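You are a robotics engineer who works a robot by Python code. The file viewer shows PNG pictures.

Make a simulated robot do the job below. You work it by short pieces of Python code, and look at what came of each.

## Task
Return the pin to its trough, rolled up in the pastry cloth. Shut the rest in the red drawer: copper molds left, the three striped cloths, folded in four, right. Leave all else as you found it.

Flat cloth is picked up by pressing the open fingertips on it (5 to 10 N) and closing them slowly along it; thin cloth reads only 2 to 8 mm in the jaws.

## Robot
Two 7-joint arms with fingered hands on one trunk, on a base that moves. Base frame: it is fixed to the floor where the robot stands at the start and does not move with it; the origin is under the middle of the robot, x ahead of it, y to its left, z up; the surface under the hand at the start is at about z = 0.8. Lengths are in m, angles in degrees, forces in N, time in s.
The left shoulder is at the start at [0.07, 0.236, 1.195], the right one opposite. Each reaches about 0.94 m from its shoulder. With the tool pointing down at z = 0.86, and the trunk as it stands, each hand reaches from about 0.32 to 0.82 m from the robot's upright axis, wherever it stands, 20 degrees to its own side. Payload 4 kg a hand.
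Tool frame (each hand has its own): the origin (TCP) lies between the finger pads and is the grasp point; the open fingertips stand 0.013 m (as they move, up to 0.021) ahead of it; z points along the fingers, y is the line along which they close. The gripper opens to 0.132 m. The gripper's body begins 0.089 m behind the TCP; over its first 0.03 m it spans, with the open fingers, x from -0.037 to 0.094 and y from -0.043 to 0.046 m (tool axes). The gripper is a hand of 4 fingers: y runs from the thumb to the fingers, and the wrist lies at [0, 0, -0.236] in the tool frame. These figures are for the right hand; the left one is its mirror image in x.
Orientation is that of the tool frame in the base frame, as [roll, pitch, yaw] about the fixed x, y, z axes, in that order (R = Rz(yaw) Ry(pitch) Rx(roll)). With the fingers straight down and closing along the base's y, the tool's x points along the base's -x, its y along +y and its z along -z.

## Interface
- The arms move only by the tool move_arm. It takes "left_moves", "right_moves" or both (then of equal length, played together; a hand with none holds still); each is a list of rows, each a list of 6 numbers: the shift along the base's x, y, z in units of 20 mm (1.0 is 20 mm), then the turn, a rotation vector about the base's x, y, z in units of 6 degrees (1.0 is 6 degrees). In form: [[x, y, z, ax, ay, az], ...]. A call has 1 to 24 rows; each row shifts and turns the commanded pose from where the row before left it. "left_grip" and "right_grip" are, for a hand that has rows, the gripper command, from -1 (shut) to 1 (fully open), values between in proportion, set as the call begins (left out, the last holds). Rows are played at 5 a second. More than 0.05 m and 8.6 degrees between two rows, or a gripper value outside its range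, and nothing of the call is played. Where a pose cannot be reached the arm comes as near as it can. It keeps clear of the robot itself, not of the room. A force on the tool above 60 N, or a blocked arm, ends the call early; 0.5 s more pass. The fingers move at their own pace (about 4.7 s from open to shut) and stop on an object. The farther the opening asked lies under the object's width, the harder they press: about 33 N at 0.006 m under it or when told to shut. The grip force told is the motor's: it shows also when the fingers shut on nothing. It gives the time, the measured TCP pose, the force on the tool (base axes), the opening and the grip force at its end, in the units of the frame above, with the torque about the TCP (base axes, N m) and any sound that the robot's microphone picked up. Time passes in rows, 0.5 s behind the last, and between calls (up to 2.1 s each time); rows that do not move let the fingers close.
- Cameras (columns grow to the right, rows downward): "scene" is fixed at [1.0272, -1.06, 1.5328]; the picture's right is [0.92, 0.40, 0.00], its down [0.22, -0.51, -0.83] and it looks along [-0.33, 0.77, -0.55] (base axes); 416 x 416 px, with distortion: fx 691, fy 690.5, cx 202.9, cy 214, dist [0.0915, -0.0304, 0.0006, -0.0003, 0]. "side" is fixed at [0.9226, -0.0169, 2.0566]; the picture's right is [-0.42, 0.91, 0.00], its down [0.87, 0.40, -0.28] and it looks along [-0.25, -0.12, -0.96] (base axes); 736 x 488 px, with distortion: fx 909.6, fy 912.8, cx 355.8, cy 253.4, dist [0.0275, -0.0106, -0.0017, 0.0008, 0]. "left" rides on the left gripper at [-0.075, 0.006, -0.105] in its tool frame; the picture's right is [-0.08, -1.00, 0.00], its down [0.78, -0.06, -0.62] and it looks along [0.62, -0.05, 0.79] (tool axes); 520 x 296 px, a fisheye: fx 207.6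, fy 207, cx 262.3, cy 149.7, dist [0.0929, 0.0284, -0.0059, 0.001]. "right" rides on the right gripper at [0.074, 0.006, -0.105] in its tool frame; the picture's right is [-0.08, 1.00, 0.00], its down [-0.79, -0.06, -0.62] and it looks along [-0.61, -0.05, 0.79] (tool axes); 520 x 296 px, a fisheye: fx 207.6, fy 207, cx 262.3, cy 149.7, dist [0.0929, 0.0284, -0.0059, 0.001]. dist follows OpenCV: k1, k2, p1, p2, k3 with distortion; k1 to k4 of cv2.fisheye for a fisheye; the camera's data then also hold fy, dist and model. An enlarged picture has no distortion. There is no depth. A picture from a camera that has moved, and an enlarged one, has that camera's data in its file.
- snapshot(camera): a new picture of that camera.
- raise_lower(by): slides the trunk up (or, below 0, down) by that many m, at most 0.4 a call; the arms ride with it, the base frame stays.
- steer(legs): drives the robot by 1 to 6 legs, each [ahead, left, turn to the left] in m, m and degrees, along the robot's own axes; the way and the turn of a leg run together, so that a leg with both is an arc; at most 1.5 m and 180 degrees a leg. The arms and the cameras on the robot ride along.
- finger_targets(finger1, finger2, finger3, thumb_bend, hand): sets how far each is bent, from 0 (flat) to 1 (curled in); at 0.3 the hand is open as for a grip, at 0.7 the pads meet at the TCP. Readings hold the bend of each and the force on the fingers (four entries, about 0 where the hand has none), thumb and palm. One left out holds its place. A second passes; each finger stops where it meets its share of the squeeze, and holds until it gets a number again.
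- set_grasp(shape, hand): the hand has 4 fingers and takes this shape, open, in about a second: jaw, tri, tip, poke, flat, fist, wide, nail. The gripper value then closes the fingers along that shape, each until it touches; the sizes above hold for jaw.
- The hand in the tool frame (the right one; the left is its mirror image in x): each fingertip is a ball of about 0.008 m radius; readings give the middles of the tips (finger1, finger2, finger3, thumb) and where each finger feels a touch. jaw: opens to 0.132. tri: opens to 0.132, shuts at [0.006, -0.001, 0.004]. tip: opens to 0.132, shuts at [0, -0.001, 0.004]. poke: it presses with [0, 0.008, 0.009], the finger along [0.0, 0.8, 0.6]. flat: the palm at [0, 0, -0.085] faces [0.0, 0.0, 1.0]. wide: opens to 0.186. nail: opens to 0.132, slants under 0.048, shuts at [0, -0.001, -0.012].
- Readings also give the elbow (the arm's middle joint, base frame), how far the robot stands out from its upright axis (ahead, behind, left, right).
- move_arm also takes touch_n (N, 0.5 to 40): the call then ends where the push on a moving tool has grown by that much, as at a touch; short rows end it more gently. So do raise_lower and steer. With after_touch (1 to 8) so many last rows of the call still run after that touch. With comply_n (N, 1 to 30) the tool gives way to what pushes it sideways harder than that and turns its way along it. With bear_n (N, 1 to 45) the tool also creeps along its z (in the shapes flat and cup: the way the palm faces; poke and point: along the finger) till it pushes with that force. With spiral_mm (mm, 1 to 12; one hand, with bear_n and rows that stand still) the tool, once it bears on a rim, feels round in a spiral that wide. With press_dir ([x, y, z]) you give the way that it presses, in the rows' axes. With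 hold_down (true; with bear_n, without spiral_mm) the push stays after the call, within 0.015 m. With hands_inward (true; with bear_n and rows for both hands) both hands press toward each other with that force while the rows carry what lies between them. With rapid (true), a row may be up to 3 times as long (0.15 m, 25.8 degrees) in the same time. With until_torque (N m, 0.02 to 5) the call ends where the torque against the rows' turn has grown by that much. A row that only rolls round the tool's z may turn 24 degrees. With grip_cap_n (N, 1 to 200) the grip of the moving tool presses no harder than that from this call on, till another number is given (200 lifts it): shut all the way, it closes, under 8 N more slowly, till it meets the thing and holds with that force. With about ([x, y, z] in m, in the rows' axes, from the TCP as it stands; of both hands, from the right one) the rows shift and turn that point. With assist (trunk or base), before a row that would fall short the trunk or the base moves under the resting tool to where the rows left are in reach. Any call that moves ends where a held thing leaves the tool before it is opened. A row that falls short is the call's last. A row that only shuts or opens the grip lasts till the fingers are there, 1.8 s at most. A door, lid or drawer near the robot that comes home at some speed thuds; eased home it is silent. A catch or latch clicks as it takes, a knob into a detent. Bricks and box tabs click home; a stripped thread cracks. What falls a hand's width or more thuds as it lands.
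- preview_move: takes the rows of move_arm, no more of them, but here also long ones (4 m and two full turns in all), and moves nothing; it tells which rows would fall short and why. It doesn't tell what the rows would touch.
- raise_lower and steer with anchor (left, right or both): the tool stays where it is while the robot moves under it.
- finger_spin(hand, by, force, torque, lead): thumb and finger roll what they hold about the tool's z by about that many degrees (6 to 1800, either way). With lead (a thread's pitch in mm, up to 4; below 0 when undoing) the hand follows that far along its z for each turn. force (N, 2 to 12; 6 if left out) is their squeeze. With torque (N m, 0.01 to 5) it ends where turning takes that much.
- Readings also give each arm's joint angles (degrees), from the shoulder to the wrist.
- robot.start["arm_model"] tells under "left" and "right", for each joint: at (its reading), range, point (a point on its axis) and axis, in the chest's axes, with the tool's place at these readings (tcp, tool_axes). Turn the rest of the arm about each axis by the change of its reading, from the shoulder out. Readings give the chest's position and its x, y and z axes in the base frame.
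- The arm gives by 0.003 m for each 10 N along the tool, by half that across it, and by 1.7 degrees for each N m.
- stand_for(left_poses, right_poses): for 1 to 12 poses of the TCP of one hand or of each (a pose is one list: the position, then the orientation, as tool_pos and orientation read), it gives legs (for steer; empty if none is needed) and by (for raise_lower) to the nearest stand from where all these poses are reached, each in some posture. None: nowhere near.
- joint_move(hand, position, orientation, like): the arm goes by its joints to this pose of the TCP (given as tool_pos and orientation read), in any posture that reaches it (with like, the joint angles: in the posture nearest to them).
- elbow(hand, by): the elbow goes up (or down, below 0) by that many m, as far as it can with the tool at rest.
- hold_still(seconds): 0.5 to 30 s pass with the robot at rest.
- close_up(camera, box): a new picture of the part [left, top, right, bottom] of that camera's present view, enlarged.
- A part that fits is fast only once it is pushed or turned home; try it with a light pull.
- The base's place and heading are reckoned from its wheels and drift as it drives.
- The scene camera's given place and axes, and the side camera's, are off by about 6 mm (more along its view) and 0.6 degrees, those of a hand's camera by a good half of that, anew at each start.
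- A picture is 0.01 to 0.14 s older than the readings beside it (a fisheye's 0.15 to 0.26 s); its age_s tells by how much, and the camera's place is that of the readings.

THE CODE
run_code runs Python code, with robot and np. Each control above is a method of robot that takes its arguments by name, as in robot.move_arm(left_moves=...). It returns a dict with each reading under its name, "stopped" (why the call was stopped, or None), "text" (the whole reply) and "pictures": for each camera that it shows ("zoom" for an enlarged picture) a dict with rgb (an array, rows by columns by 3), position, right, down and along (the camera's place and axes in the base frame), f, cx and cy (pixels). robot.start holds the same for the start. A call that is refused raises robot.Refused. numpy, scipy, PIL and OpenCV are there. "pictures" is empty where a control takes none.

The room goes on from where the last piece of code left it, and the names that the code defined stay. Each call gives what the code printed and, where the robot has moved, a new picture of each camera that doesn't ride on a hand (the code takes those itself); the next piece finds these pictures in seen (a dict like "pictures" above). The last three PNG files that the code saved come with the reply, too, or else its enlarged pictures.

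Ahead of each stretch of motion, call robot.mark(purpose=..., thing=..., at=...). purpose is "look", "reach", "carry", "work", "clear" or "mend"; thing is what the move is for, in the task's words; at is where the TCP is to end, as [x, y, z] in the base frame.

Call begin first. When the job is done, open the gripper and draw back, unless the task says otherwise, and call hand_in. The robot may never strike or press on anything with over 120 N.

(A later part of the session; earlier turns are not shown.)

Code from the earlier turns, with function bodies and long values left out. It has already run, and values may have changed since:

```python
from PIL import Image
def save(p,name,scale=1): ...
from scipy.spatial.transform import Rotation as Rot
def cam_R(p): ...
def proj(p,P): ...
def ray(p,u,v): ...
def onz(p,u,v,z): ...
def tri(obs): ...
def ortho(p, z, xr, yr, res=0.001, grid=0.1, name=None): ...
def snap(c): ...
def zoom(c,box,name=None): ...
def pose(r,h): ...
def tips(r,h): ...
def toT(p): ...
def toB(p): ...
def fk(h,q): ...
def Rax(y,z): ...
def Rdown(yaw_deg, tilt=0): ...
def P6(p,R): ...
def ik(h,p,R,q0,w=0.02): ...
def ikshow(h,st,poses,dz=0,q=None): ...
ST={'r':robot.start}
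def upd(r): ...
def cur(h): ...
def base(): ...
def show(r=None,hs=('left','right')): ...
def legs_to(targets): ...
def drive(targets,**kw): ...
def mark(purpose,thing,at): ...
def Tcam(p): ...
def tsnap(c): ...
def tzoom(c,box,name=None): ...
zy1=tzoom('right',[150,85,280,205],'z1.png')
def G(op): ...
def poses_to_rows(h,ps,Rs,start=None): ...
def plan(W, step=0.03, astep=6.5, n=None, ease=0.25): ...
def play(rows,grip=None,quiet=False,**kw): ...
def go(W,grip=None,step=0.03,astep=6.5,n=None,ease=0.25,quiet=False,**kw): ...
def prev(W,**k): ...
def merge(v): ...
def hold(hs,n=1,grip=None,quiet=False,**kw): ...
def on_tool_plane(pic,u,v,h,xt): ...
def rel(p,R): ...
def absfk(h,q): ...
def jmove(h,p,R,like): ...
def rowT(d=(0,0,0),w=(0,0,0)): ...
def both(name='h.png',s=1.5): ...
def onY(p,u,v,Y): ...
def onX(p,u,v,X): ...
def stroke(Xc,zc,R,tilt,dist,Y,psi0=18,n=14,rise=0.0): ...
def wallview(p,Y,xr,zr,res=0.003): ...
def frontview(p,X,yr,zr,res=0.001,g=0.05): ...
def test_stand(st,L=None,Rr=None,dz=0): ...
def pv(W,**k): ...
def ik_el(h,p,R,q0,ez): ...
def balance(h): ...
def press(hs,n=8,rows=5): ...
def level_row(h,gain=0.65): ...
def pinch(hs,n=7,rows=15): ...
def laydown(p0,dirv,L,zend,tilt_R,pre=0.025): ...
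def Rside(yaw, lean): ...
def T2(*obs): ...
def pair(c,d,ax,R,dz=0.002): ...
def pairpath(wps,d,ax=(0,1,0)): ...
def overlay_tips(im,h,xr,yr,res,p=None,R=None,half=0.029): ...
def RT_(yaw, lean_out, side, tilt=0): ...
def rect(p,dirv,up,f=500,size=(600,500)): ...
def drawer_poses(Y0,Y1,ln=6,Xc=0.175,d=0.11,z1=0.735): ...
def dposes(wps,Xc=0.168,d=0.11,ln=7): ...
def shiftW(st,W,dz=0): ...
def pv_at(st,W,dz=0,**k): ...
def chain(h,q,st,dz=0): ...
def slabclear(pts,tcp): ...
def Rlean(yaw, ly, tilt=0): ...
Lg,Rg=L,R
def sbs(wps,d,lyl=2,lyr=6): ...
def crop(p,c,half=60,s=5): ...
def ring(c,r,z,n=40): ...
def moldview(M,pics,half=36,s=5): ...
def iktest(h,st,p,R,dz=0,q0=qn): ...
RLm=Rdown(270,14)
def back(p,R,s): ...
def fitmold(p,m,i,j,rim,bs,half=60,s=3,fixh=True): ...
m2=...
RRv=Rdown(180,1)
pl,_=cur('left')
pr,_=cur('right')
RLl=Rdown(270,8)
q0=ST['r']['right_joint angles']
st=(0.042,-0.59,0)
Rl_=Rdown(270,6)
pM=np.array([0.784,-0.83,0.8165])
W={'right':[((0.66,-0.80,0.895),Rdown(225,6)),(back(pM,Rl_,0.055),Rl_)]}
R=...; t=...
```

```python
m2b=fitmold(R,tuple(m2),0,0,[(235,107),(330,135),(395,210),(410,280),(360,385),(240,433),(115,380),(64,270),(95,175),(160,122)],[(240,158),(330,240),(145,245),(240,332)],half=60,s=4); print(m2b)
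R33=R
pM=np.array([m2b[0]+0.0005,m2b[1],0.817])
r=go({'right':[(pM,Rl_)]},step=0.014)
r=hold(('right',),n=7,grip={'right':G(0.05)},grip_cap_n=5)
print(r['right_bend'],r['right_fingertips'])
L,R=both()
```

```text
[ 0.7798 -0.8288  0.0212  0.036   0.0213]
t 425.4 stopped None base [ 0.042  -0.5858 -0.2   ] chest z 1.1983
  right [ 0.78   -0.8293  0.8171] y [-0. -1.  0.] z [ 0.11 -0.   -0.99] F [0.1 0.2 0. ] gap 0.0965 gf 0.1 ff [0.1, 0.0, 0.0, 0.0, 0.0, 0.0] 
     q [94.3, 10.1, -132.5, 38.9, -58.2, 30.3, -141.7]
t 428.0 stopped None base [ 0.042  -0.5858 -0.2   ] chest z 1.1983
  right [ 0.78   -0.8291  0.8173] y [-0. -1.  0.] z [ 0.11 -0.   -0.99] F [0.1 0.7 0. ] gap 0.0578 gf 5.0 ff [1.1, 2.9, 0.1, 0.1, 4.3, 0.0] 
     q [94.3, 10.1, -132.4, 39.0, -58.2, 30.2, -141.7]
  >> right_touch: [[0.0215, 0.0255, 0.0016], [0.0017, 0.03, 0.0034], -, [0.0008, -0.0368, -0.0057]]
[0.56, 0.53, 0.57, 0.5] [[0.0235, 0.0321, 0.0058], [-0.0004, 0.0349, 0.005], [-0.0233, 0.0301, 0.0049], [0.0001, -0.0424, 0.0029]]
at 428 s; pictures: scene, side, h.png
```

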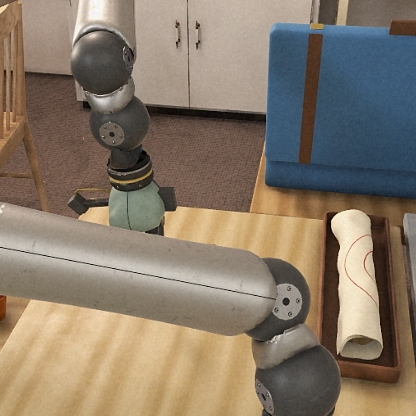

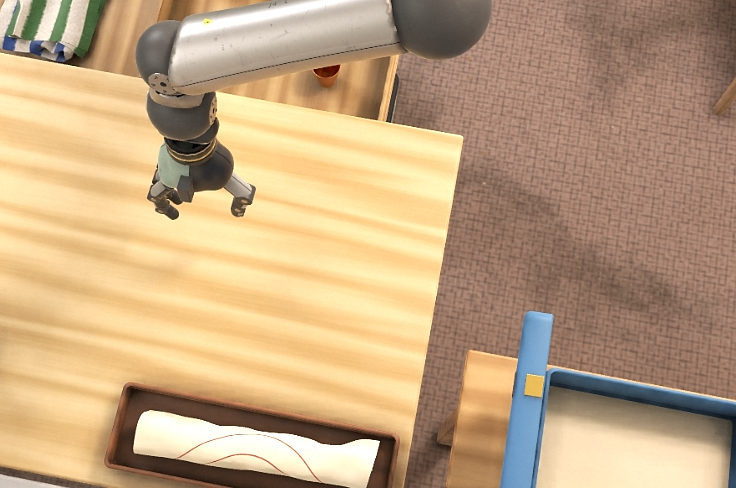

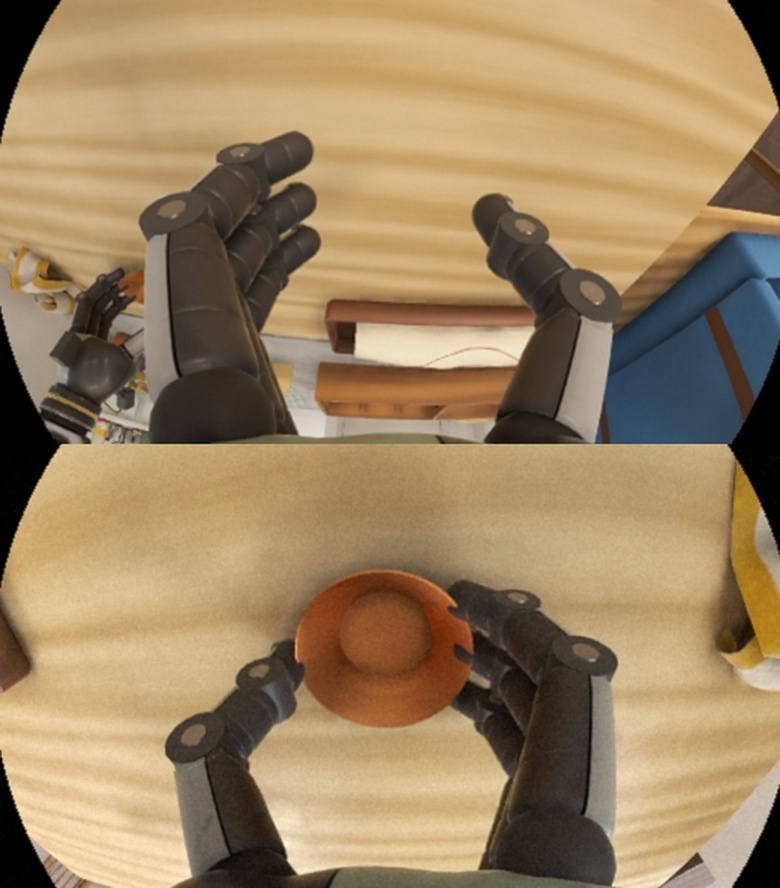

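```python
mark('carry','low copper mold',(0.128,-0.513,0.698))
Rl2=Rdown(270,5)
W={'right':[(pM+[-0.01,0,0.04],Rl_),((0.41,-0.675,0.875),Rl2)]}
t=pv({'right':W['right']+[((0.41,-0.675,0.695),Rl2)]}); print(t)
if 'every' in t[1]:
    r=go(W,step=0.026)
    if not r['stopped'] and r['right_finger_gap']>0.045 and r['right_gripper_force']>2:
        r=drive([(-0.235,-0.432,0)]); show()
L,R=both()
b=ortho(R,0.68,(0.0,0.40),(-0.8,-0.25),res=0.001,grid=0.05,name='o.png')
```

```text
(24, 'every row is in reach')
t 433.0 stopped None base [ 0.042  -0.5858 -0.2   ] chest z 1.1979
  right [ 0.4099 -0.6749  0.8756] y [ 0. -1. -0.] z [ 0.08  0.   -1.  ] F [ 0.1  0.4 -0.3] gap 0.0578 gf 4.6 ff [1.2, 2.9, 0.1, 0.0, 4.3, 0.1] 
     q [107.3, 23.1, -110.0, 133.8, -71.2, -2.1, -72.1]
  >> right_touch: [[0.0207, 0.0263, 0.0021], [0.002, 0.0305, 0.0019], -, [0.0008, -0.0364, -0.0057]]
t 435.6 stopped None base [-0.2362 -0.4381  0.1   ] chest z 1.1983
  left [ 0.2579 -0.3551  0.9001] y [-0.01 -1.   -0.  ] z [ 0.14  0.   -0.99] F [ 0.6 -0.1  0.1] gap 0.0654 gf 0.0 ff [0.0, 0.0, 0.0, 0.0, 0.1, 0.0] 
     q [111.4, 22.2, -113.9, 113.3, -68.1, 3.8, 88.9]
  right [ 0.1327 -0.5197  0.8756] y [ 0.01 -1.    0.  ] z [ 0.09 -0.   -1.  ] F [ 0.2  0.4 -0.4] gap 0.0578 gf 4.7 ff [1.1, 3.0, 0.1, 0.0, 4.3, 0.1] 
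     q [107.3, 22.6, -110.1, 133.8, -71.4, -2.4, -71.6]
  >> right_touch: [[0.0209, 0.0266, 0.0024], [0.0019, 0.0291, 0.0019], -, [0.0012, -0.0371, -0.0054]]
at 436 s; pictures: scene, side, h.png, o.png
```

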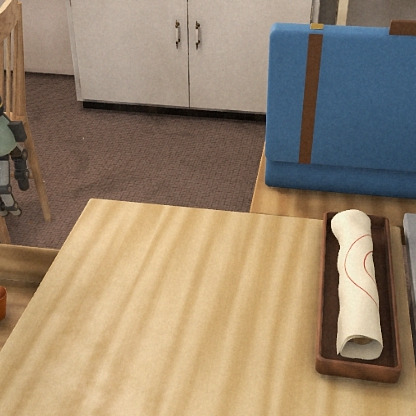

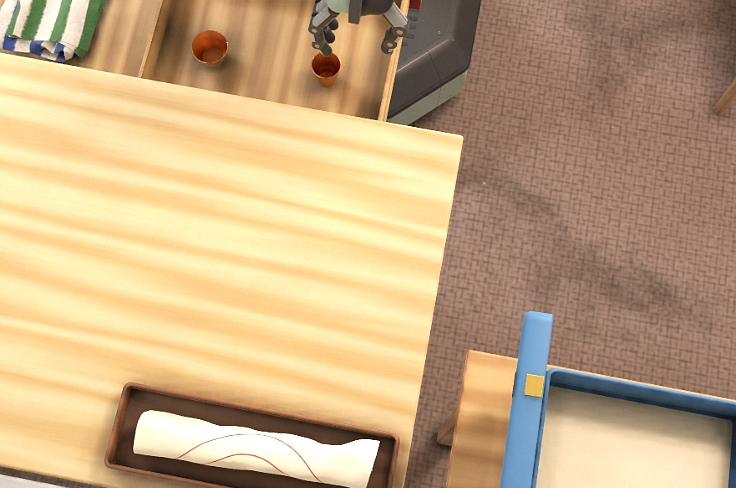

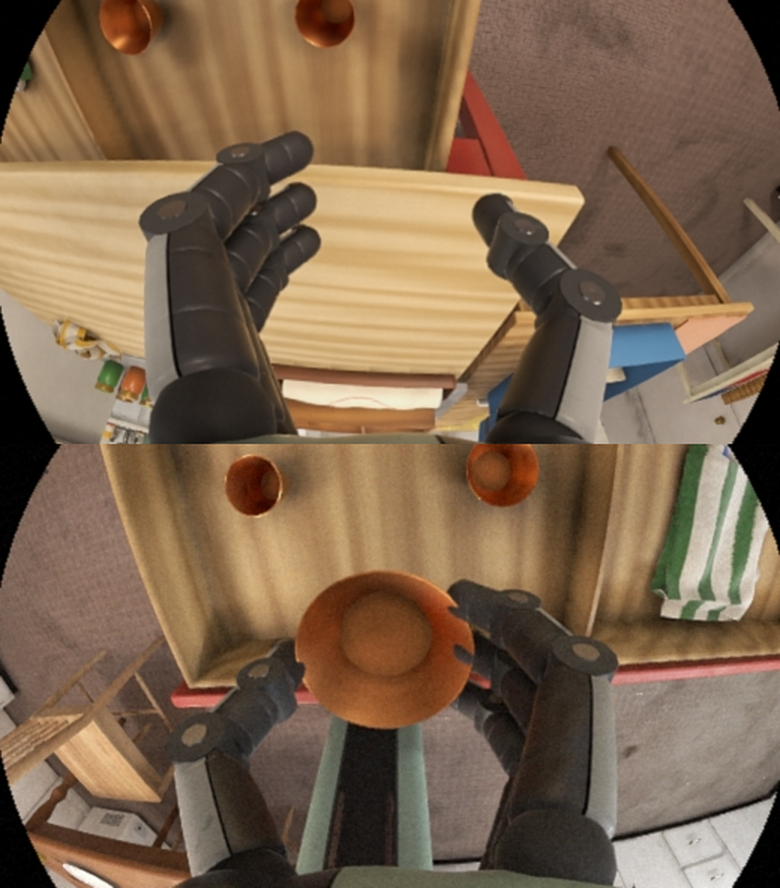

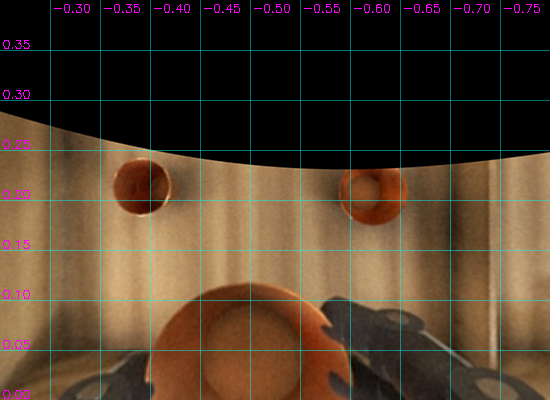

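```python
r=go({'right':[((0.131,-0.517,0.704),Rdown(270,5.5))]},step=0.024)
r=play({'right':[rowT((0,0,-0.003))]*5},touch_n=1.5)
print(cur('right')[0])
if r['stopped']:
    r=hold(('right',),n=5,grip={'right':G(0.09)})
    mark('clear','low copper mold',(0.2,-0.56,0.90))
    pr,_=cur('right')
    W={'right':[(pr+[0,0,0.09],None),((0.19,-0.56,0.90),Rdown(270,8))]}
    print(pv(W)); r=go(W,step=0.028)
L,R=both()
```

```text
t 437.7 stopped None base [-0.2362 -0.4381  0.1   ] chest z 1.1987
  right [ 0.1313 -0.5168  0.7033] y [-0. -1. -0.] z [ 0.1 -0.  -1. ] F [ 0.1  0.1 -0.3] gap 0.0578 gf 5.1 ff [1.1, 3.0, 0.0, 0.0, 4.2, 0.0] 
     q [86.1, 17.6, -123.9, 117.6, -60.3, -24.5, -83.7]
  >> right_touch: [[0.0214, 0.0256, 0.0013], [0.0013, 0.0298, 0.0018], -, [0.0007, -0.0369, -0.0048]]
t 438.9 stopped stopped in row 3 (right hand): the force on the tool changed by as much as was asked; the commanded pose now lies on the row's line, as far along as the tool got base [-0.2362 -0.4381  0.1   ] chest z 1.1986
  right [ 0.1305 -0.5173  0.6987] y [-0. -1. -0.] z [ 0.1 -0.  -1. ] F [-0.   0.3 -0.2] gap 0.0505 gf 4.4 ff [1.5, 2.5, 0.0, 0.0, 3.7, 0.0] 
     q [85.6, 17.6, -124.2, 117.2, -59.9, -24.9, -84.1]
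  >> right_touch: [[0.0208, 0.023, 0.0014], [0.0021, 0.026, 0.002], -, [0.0032, -0.0364, -0.0137]]
[ 0.1305 -0.5173  0.6987]
t 441.2 stopped None base [-0.2362 -0.4381  0.1   ] chest z 1.1986
  right [ 0.1312 -0.5172  0.6991] y [-0. -1. -0.] z [ 0.1 -0.  -1. ] F [-0.1  0.   0.7] gap 0.0908 gf 0.1 ff [0.0, 0.0, 0.6, 0.0, 0.1, 0.1] 
     q [85.6, 17.6, -124.2, 117.0, -59.9, -24.8, -84.2]
  >> right_touch: [-, -, [-0.0284, 0.0566, 0.014], -]
(9, 'every row is in reach')
t 443.8 stopped None base [-0.2362 -0.4381  0.1   ] chest z 1.1997
  right [ 0.19 -0.56  0.9 ] y [ 0.01 -1.   -0.  ] z [ 0.14  0.   -0.99] F [ 0.1  0.4 -0.1] gap 0.0904 gf 0.0 ff [0.1, 0.0, 0.0, 0.1, 0.1, 0.1] 
     q [110.1, 31.8, -110.5, 129.7, -72.4, -0.9, -84.4]
at 444 s; pictures: scene, side, h.png
```

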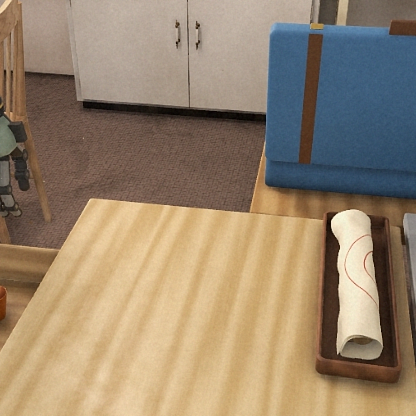

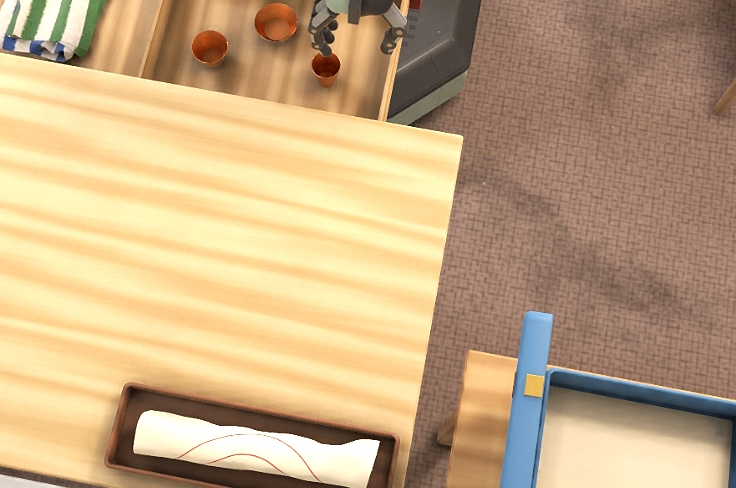

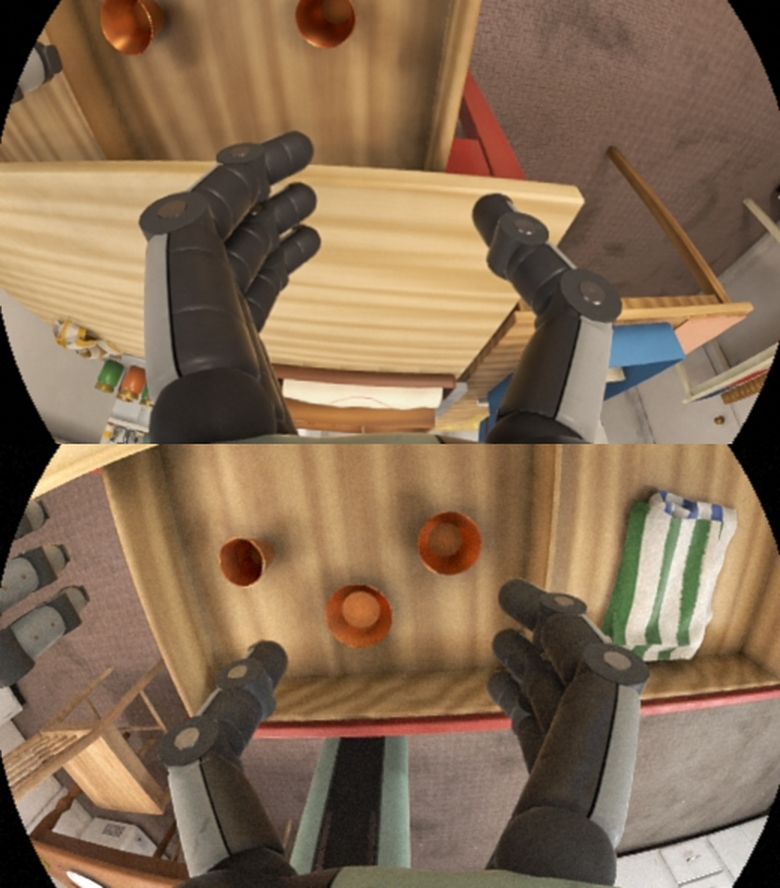

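```python
a=ortho(Rg,0.802,(0.70,0.97),(-1.25,-0.97),res=0.0005,grid=0.05)
b=ortho(zy1,0.802,(0.70,0.97),(-1.25,-0.97),res=0.0005,grid=0.05)
Image.fromarray(np.hstack([a,b])).save('o.png')
print(Rg['position'],zy1['position'],zy1['along'])
def zoomin(p,c,half,s):
    return crop(p,c,half,s)[0]
Image.fromarray(np.hstack([zoomin(Rg,(0.82,-1.09,0.82),70,4),zoomin(Lg,(0.82,-1.08,0.82),70,4)])).save('m.png')
```

```text
[ 0.5208 -1.1961  1.0178] [ 0.6178 -0.9736  1.0942] [ 0.6065 -0.0545 -0.7933]
at 444 s; pictures: o.png, m.png
```

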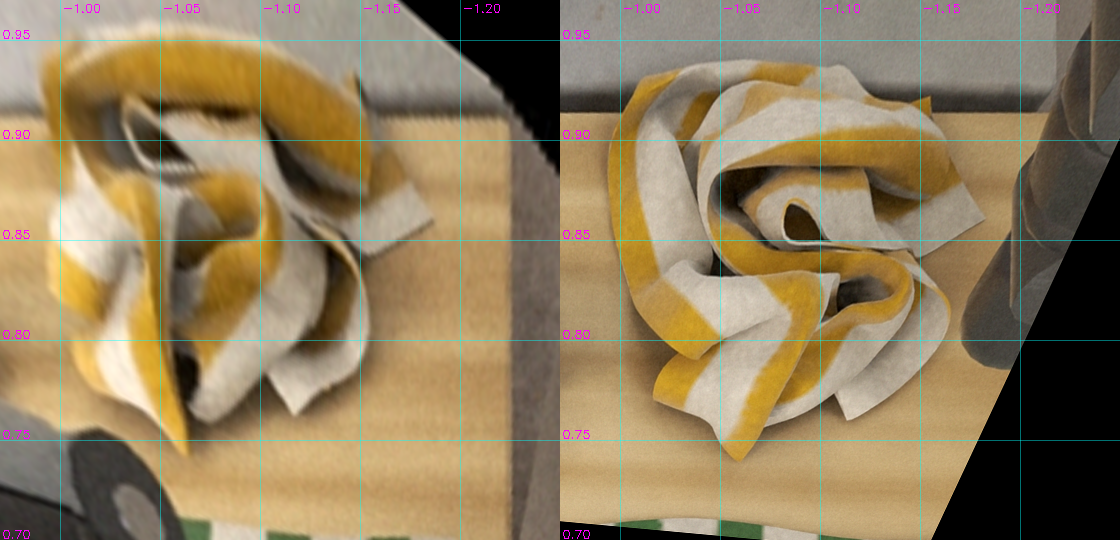

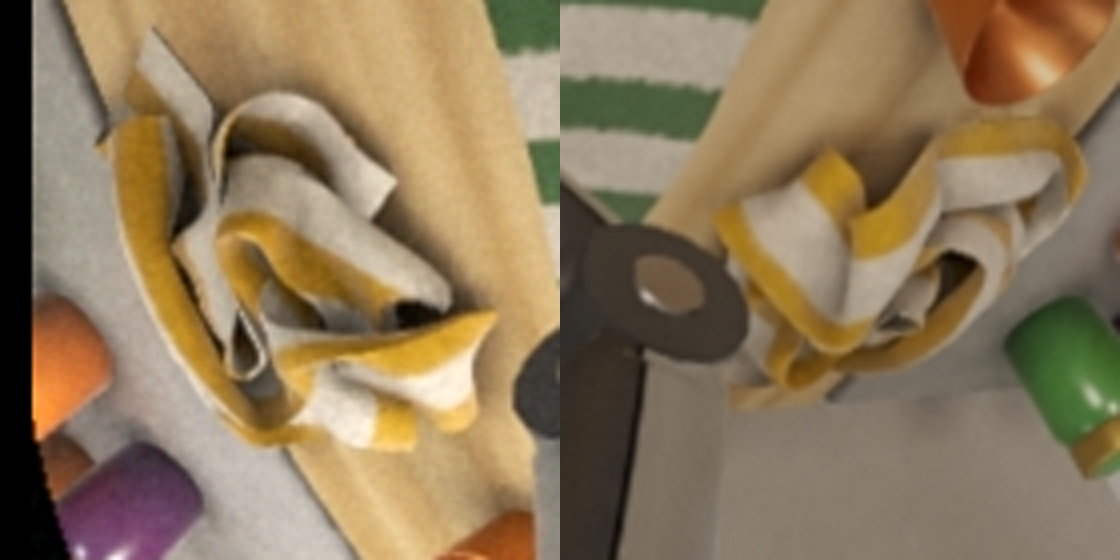

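```python
q0=ST['r']['right_joint angles']
def Rty(yaw,t):
    # lean about the closing axis; t>0: the wrist leans to the tool's +x side
    return Rdown(yaw)*Rot.from_euler('y',-t,degrees=True)
print(Rty(112,6).as_matrix().round(2))
for st in [(0.055,-0.90),(0.055,-0.87),(0.055,-0.93),(0.07,-0.90)]:
    for t in (2,5,8):
        q,e,a,mg=iktest('right',st,(0.778,-1.13,0.815),Rty(112,t),0,[95,10,-125,45,-58,25,10])
        pts,tcp=chain('right',q,st); print(st,t,np.round(q),e,a,mg,round(slabclear(pts,tcp),3))
# mast width from the present right picture
for u,v in [(325/1.5,(760-444)/1.5),(303/1.5,(860-444)/1.5),(408/1.5,(760-444)/1.5),(410/1.5,(860-444)/1.5)]:
    print(onX(R,u,v,base()[0]-0.085)-[0,base()[1],0])
```

```text
[[-0.92 -0.37  0.1 ]
 [-0.37  0.93  0.04]
 [-0.1   0.   -0.99]]
(0.055, -0.9) 2 [  92.    5. -140.   30.  -59.   43.   15.] 0.0 0.0 7.0 0.122
(0.055, -0.9) 5 [  93.   11. -128.   37.  -62.   30.   13.] 0.0 0.0 18.6 0.118
(0.055, -0.9) 8 [  94.   16. -124.   46.  -59.   23.   15.] 0.0 0.0 23.2 0.108
(0.055, -0.87) 2 [  92.    7. -141.   30.  -58.   43.   13.] 0.0 0.0 6.1 0.122
(0.055, -0.87) 5 [  93.   13. -129.   37.  -61.   31.   11.] 0.0 0.0 17.6 0.118
(0.055, -0.87) 8 [  94.   18. -125.   45.  -59.   24.   13.] 0.0 0.0 22.2 0.113
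(0.055, -0.93) 2 [  92.    2. -140.   29.  -59.   43.   18.] 0.0 0.0 6.6 0.122
(0.055, -0.93) 5 [  92.    8. -128.   36.  -62.   30.   15.] 0.0 0.0 19.1 0.114
(0.055, -0.93) 8 [  93.   13. -123.   45.  -60.   23.   17.] 0.0 0.0 23.9 0.101
(0.07, -0.9) 2 [  93.   10. -129.   38.  -64.   32.   13.] 0.0 0.0 17.6 0.122
(0.07, -0.9) 5 [  94.   15. -125.   46.  -62.   25.   15.] 0.0 0.0 21.9 0.113
(0.07, -0.9) 8 [  95.   20. -122.   53.  -59.   20.   18.] 0.0 0.0 24.6 0.102
[-0.3212  0.0955  0.4738]
[-0.3212  0.0912  0.7423]
[-0.3212 -0.1142  0.4813]
[-0.3212 -0.113   0.7394]
at 444 s; pictures: none, as the robot has not moved
```

```python
st=(0.048,-0.885,0)
RA=Rty(112,5); pA=np.array([0.776,-1.13,0.82])
W={'right':[((0.62,-1.07,0.91),Rdown(185,4)),((0.765,-1.128,0.895),Rty(112,7))]}
t=pv_at((0.055,-0.885,0),{'right':W['right']+[(pA,RA)]},step=0.04); print(t)
if 'every' in t[1]:
    mark('reach','yellow striped cloth',pA)
    upd(robot.set_grasp(shape='tip',hand='left')); upd(robot.set_grasp(shape='tip',hand='right'))
    r=drive([st]); show()
    t=pv(W); print(t)
    r=go(W,grip={'right':G(0.034)},grip_cap_n=200,astep=8)
    L,R=both()
    a=ortho(R,0.802,(0.68,0.95),(-1.25,-0.97),res=0.0005,grid=0.05,name='o.png')
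```

```text
(31, 'every row is in reach')
t 449.0 stopped None base [ 0.0478 -0.8839 -0.6   ] chest z 1.1997
  left [ 0.5415 -0.8078  0.8993] y [-0.01 -1.   -0.  ] z [ 0.14 -0.   -0.99] F [ 0.4 -0.1 -0.1] gap 0.1315 gf 0.1 ff [0.1, 0.1, 0.1, 0.0, 0.0, 0.0] 
     q [111.2, 22.2, -114.0, 113.1, -67.9, 3.6, 88.9]
  right [ 0.4707 -1.0114  0.8994] y [-0. -1. -0.] z [ 0.14  0.   -0.99] F [0.3 0.2 0.1] gap 0.1319 gf 0.0 ff [0.0, 0.0, 0.1, 0.1, 0.1, 0.1] 
     q [110.0, 31.7, -110.5, 129.6, -72.4, -1.0, -84.4]
(28, 'every row is in reach')
t 454.7 stopped None base [ 0.0478 -0.8839 -0.6   ] chest z 1.1993
  right [ 0.7643 -1.1275  0.895 ] y [-0.37  0.93  0.  ] z [ 0.11  0.05 -0.99] F [0.3 0.2 0.1] gap 0.0331 gf 0.0 ff [0.0, 0.0, 0.1, 0.0, 0.0, 0.0] 
     q [98.7, 19.7, -112.2, 48.5, -73.4, 17.9, 8.7]
at 455 s; pictures: scene, side, h.png, o.png
```

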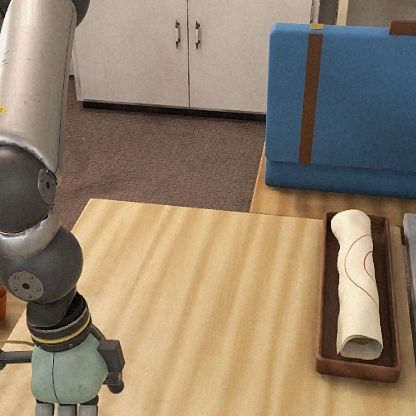

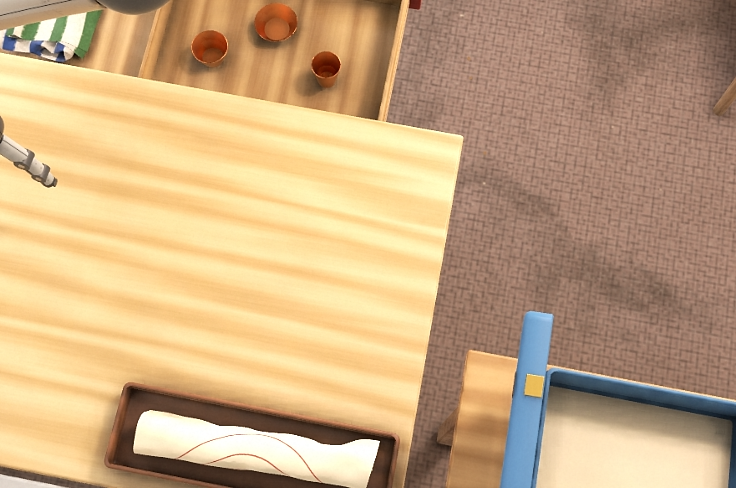

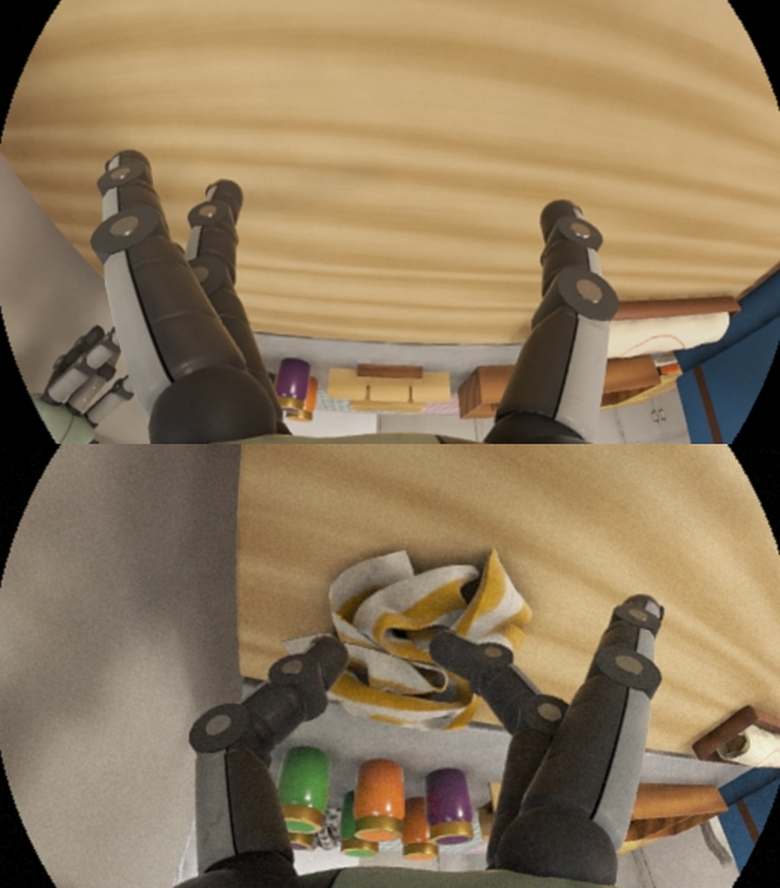

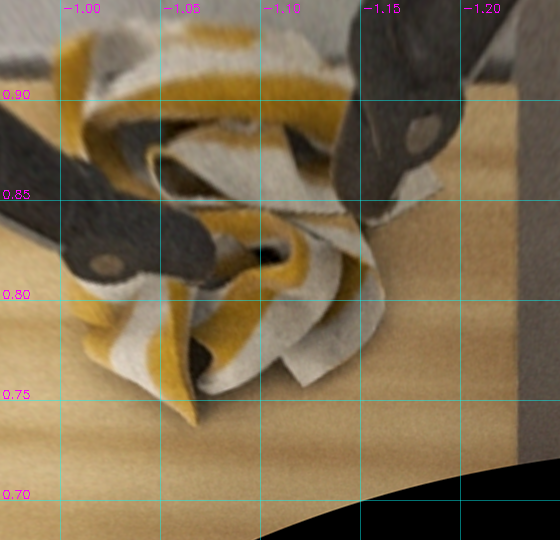

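```python
R34=R
z=tzoom('right',[200,40,370,200],'z.png'); zy2=z
a=ortho(z,0.802,(0.72,0.88),(-1.20,-1.0),res=0.00025,grid=0.02,name='o.png')
```

```text
at 455 s; pictures: z.png, o.png
```

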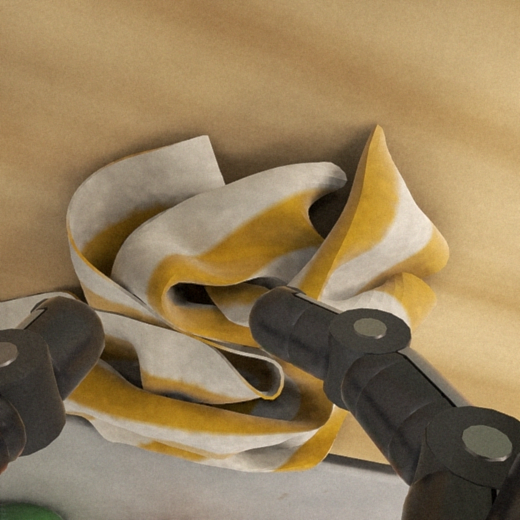

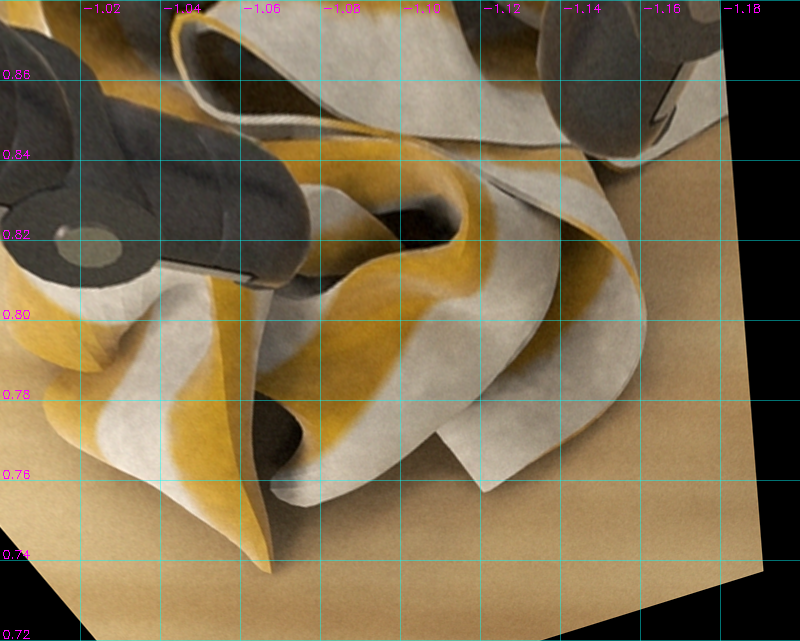

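```python
RA=Rty(126,4)*Rot.from_euler('x',-0.6,degrees=True); pA=np.array([0.7755,-1.1325,0.820])
W={'right':[(pA+[-0.002,-0.001,0.03],RA),(pA,RA)]}
t=pv(W); print(t)
if 'every' in t[1]:
    r=go(W,step=0.016,grip={'right':G(0.027)})
    r=press(('right',),n=7)
    z=tzoom('right',[190,50,340,200],'z.png')
```

```text
(4, 'every row is in reach')
t 457.3 stopped None base [ 0.0478 -0.8839 -0.6   ] chest z 1.1993
  right [ 0.7759 -1.1334  0.8198] y [-0.59  0.81  0.01] z [ 0.05  0.05 -1.  ] F [0.  0.6 0. ] gap 0.0262 gf 0.0 ff [0.0, 0.1, 0.0, 0.0, 0.0, 0.1] 
     q [89.9, 7.0, -128.8, 24.8, -66.3, 36.1, -9.8]
right [ 0.7761 -1.1317  0.8126] balance,F,xoff [-0.613  7.419  0.007]
at 459 s; pictures: scene, side, z.png
```

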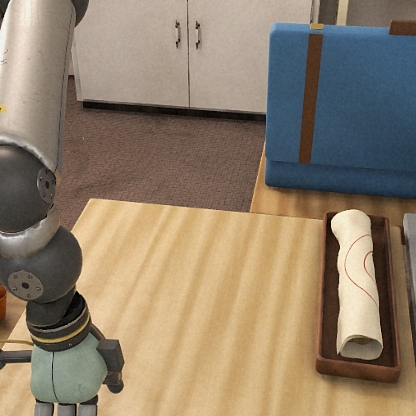

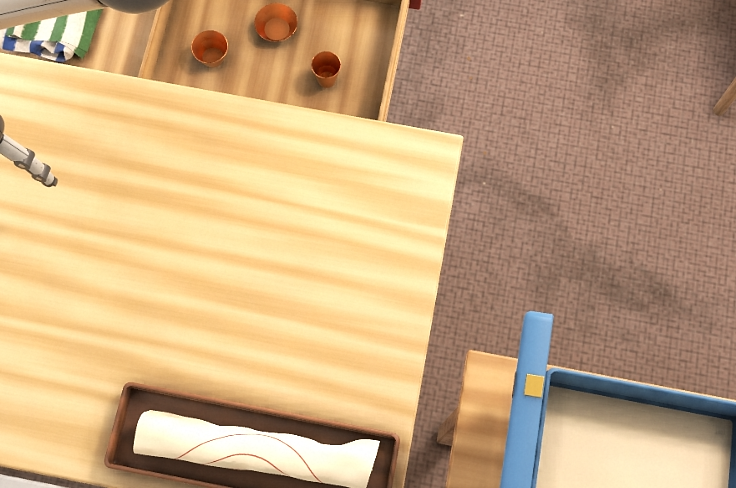

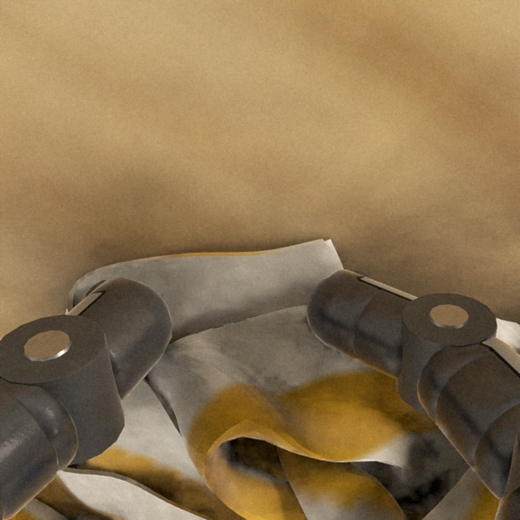

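```python
r=pinch(('right',),n=7,rows=10)
z=tzoom('right',[190,50,340,200],'z.png')
```

```text
t 461.2 stopped None base [ 0.0478 -0.8839 -0.6   ] chest z 1.1993
  right [ 0.7767 -1.1322  0.8117] y [-0.6  0.8  0. ] z [ 0.05  0.04 -1.  ] F [ 0.8 -0.2  6.2] gap 0.0023 gf 33.2 ff [0.1, 0.0, 0.0, 0.1, 0.0, 0.0] 
     q [88.9, 6.1, -130.4, 23.6, -64.9, 36.8, -9.4]
right [0.13, 0.69, 0.15, 0.7] [[0.023, 0.0903, -0.002], [0.0006, 0.0114, 0.0035], [-0.0228, 0.0887, -0.002], [0.0004, -0.004, 0.0035]]
at 461 s; pictures: scene, side, z.png
```

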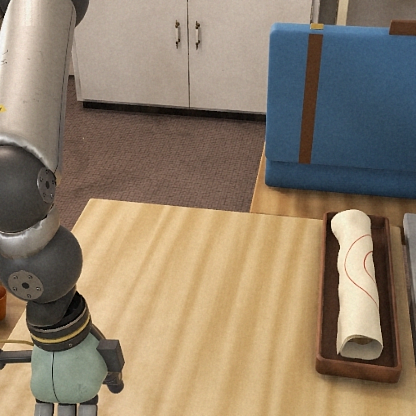

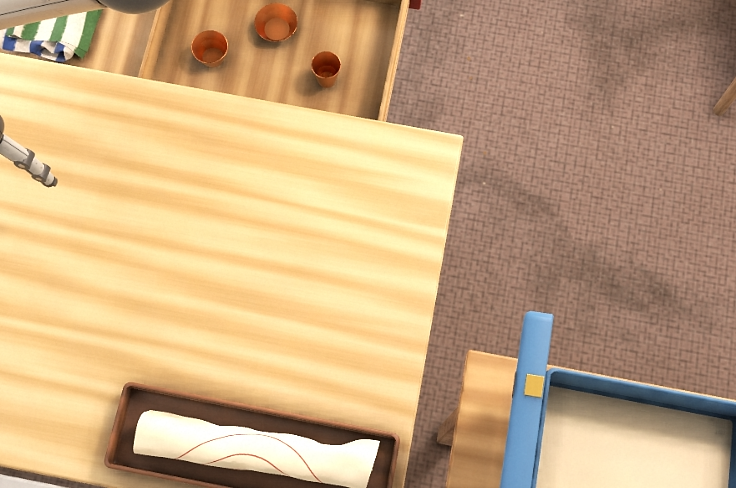

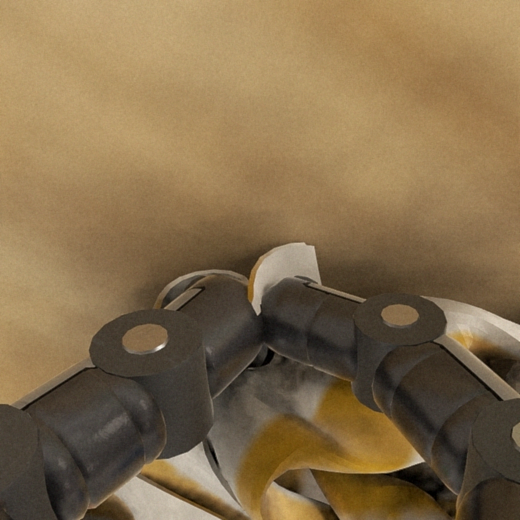

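```python
mark('work','yellow striped cloth',(0.46,-1.08,0.86))
pr,_=cur('right')
W={'right':[(pr+[-0.025,-0.003,0.028],Rty(130,4)),((0.60,-1.11,0.865),Rlean(160,2)),((0.45,-1.08,0.87),Rlean(180,4))],
   'left':[((0.548,-0.81,0.905),Rdown(262,7)),((0.585,-0.83,0.925),Rdown(215,4)),((0.61,-0.86,0.935),Rdown(180,3))]}
t=pv(W,step=0.02); print(t)
if 'every' in t[1]:
    r=go(W,step=0.02,grip={'left':G(0.035)})
    L,R=both()
    a=ortho(L,0.805,(0.4,0.95),(-1.25,-0.85),res=0.001,grid=0.05)
    b=ortho(R,0.805,(0.4,0.95),(-1.25,-0.85),res=0.001,grid=0.05)
    Image.fromarray(np.hstack([a,b])).resize((1200,825),Image.LANCZOS).save('o.png')
```

```text
(20, 'every row is in reach')
t 466.6 stopped None base [ 0.0478 -0.8839 -0.6   ] chest z 1.1995
  right [ 0.45   -1.0792  0.8675] y [-1.  0.  0.] z [-0.   -0.07 -1.  ] F [ 0.   0.  -0.1] gap 0.0008 gf 33.1 ff [0.1, 0.1, 0.0, 0.1, 0.0, 0.0] 
     q [110.1, 37.6, -118.3, 128.4, -72.3, 2.6, -3.1]
  left [ 0.6101 -0.8593  0.9349] y [-1.   -0.   -0.05] z [ 0.05 -0.   -1.  ] F [0.4 0.2 0. ] gap 0.035 gf 0.0 ff [0.0, 0.0, 0.1, 0.0, 0.0, 0.0] 
     q [118.4, 7.4, -123.5, 90.1, -59.7, 25.1, -7.6]
at 467 s; pictures: scene, side, h.png, o.png
```

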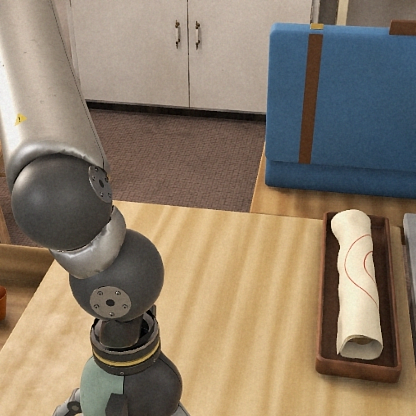

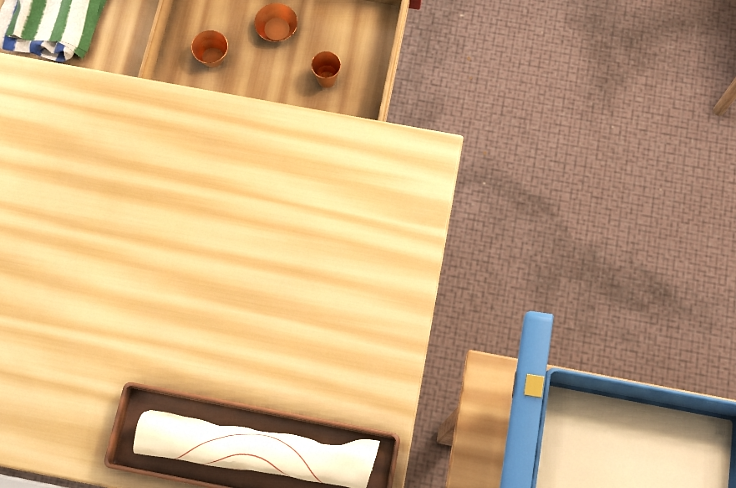

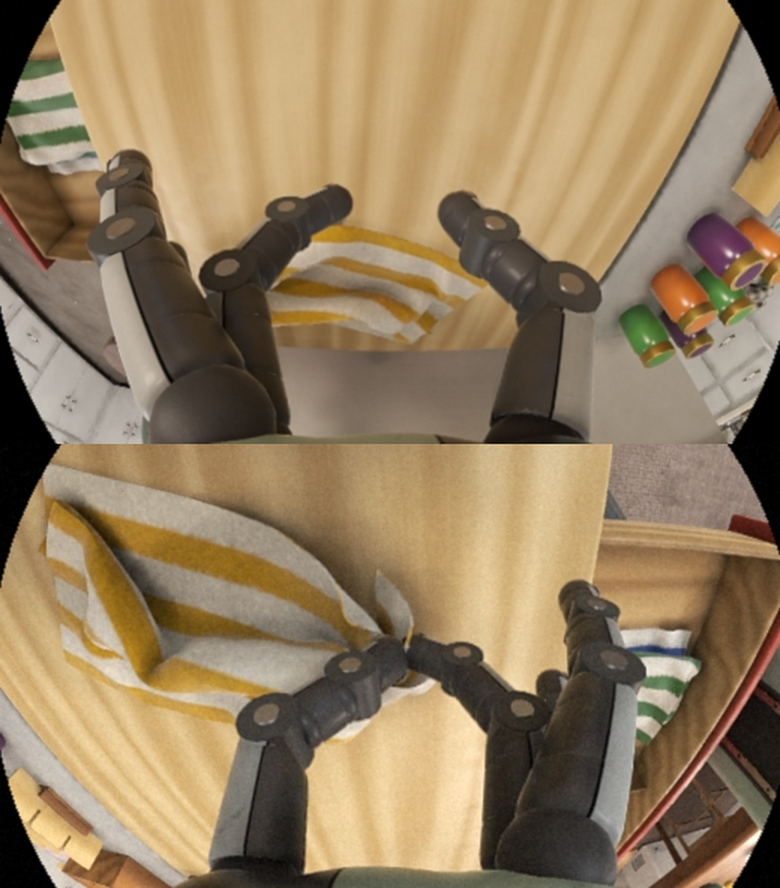

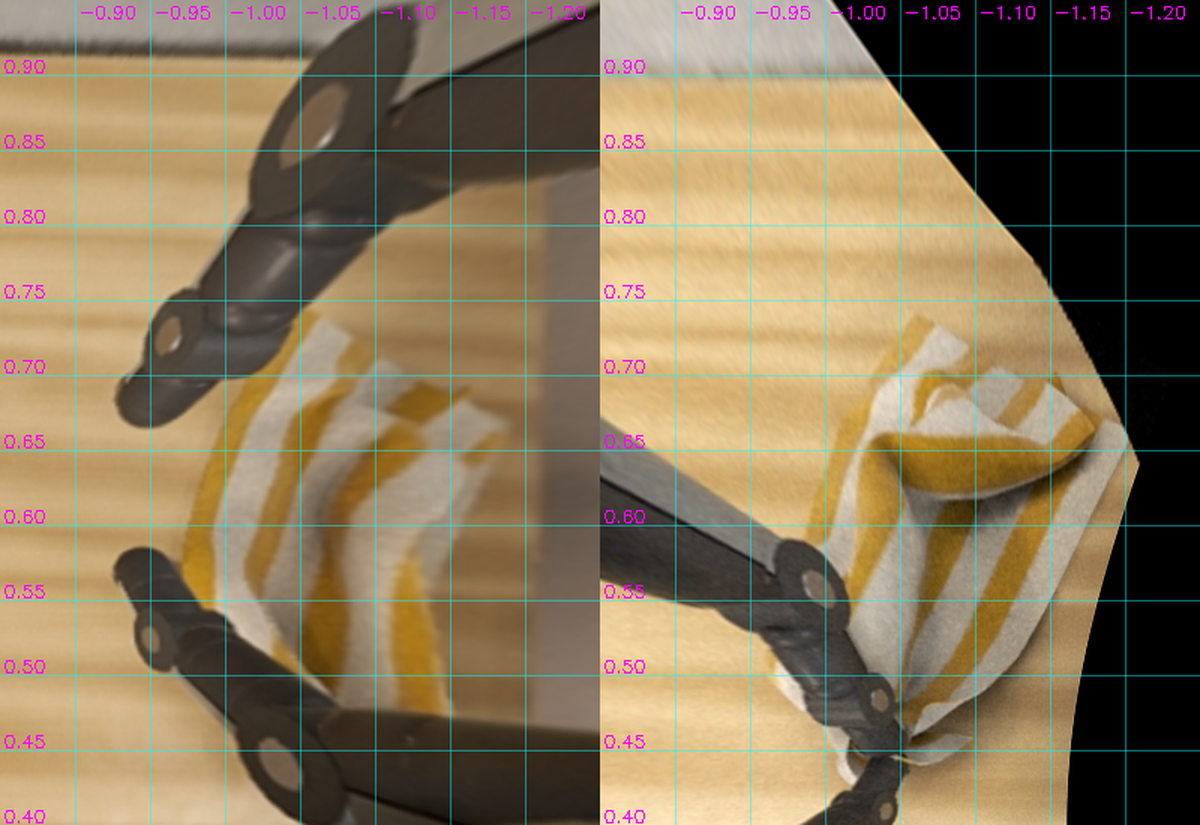

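```python
L35,R35=L,R
z1=tzoom('left',[150,110,350,250]); z2=tzoom('right',[130,70,340,240])
Image.fromarray(z1['rgb']).resize((1040,int(1040*z1['rgb'].shape[0]/z1['rgb'].shape[1])),Image.LANCZOS).save('z1.png')
Image.fromarray(z2['rgb']).resize((1040,int(1040*z2['rgb'].shape[0]/z2['rgb'].shape[1])),Image.LANCZOS).save('z2.png')
```

```text
at 467 s; pictures: z1.png, z2.png
```

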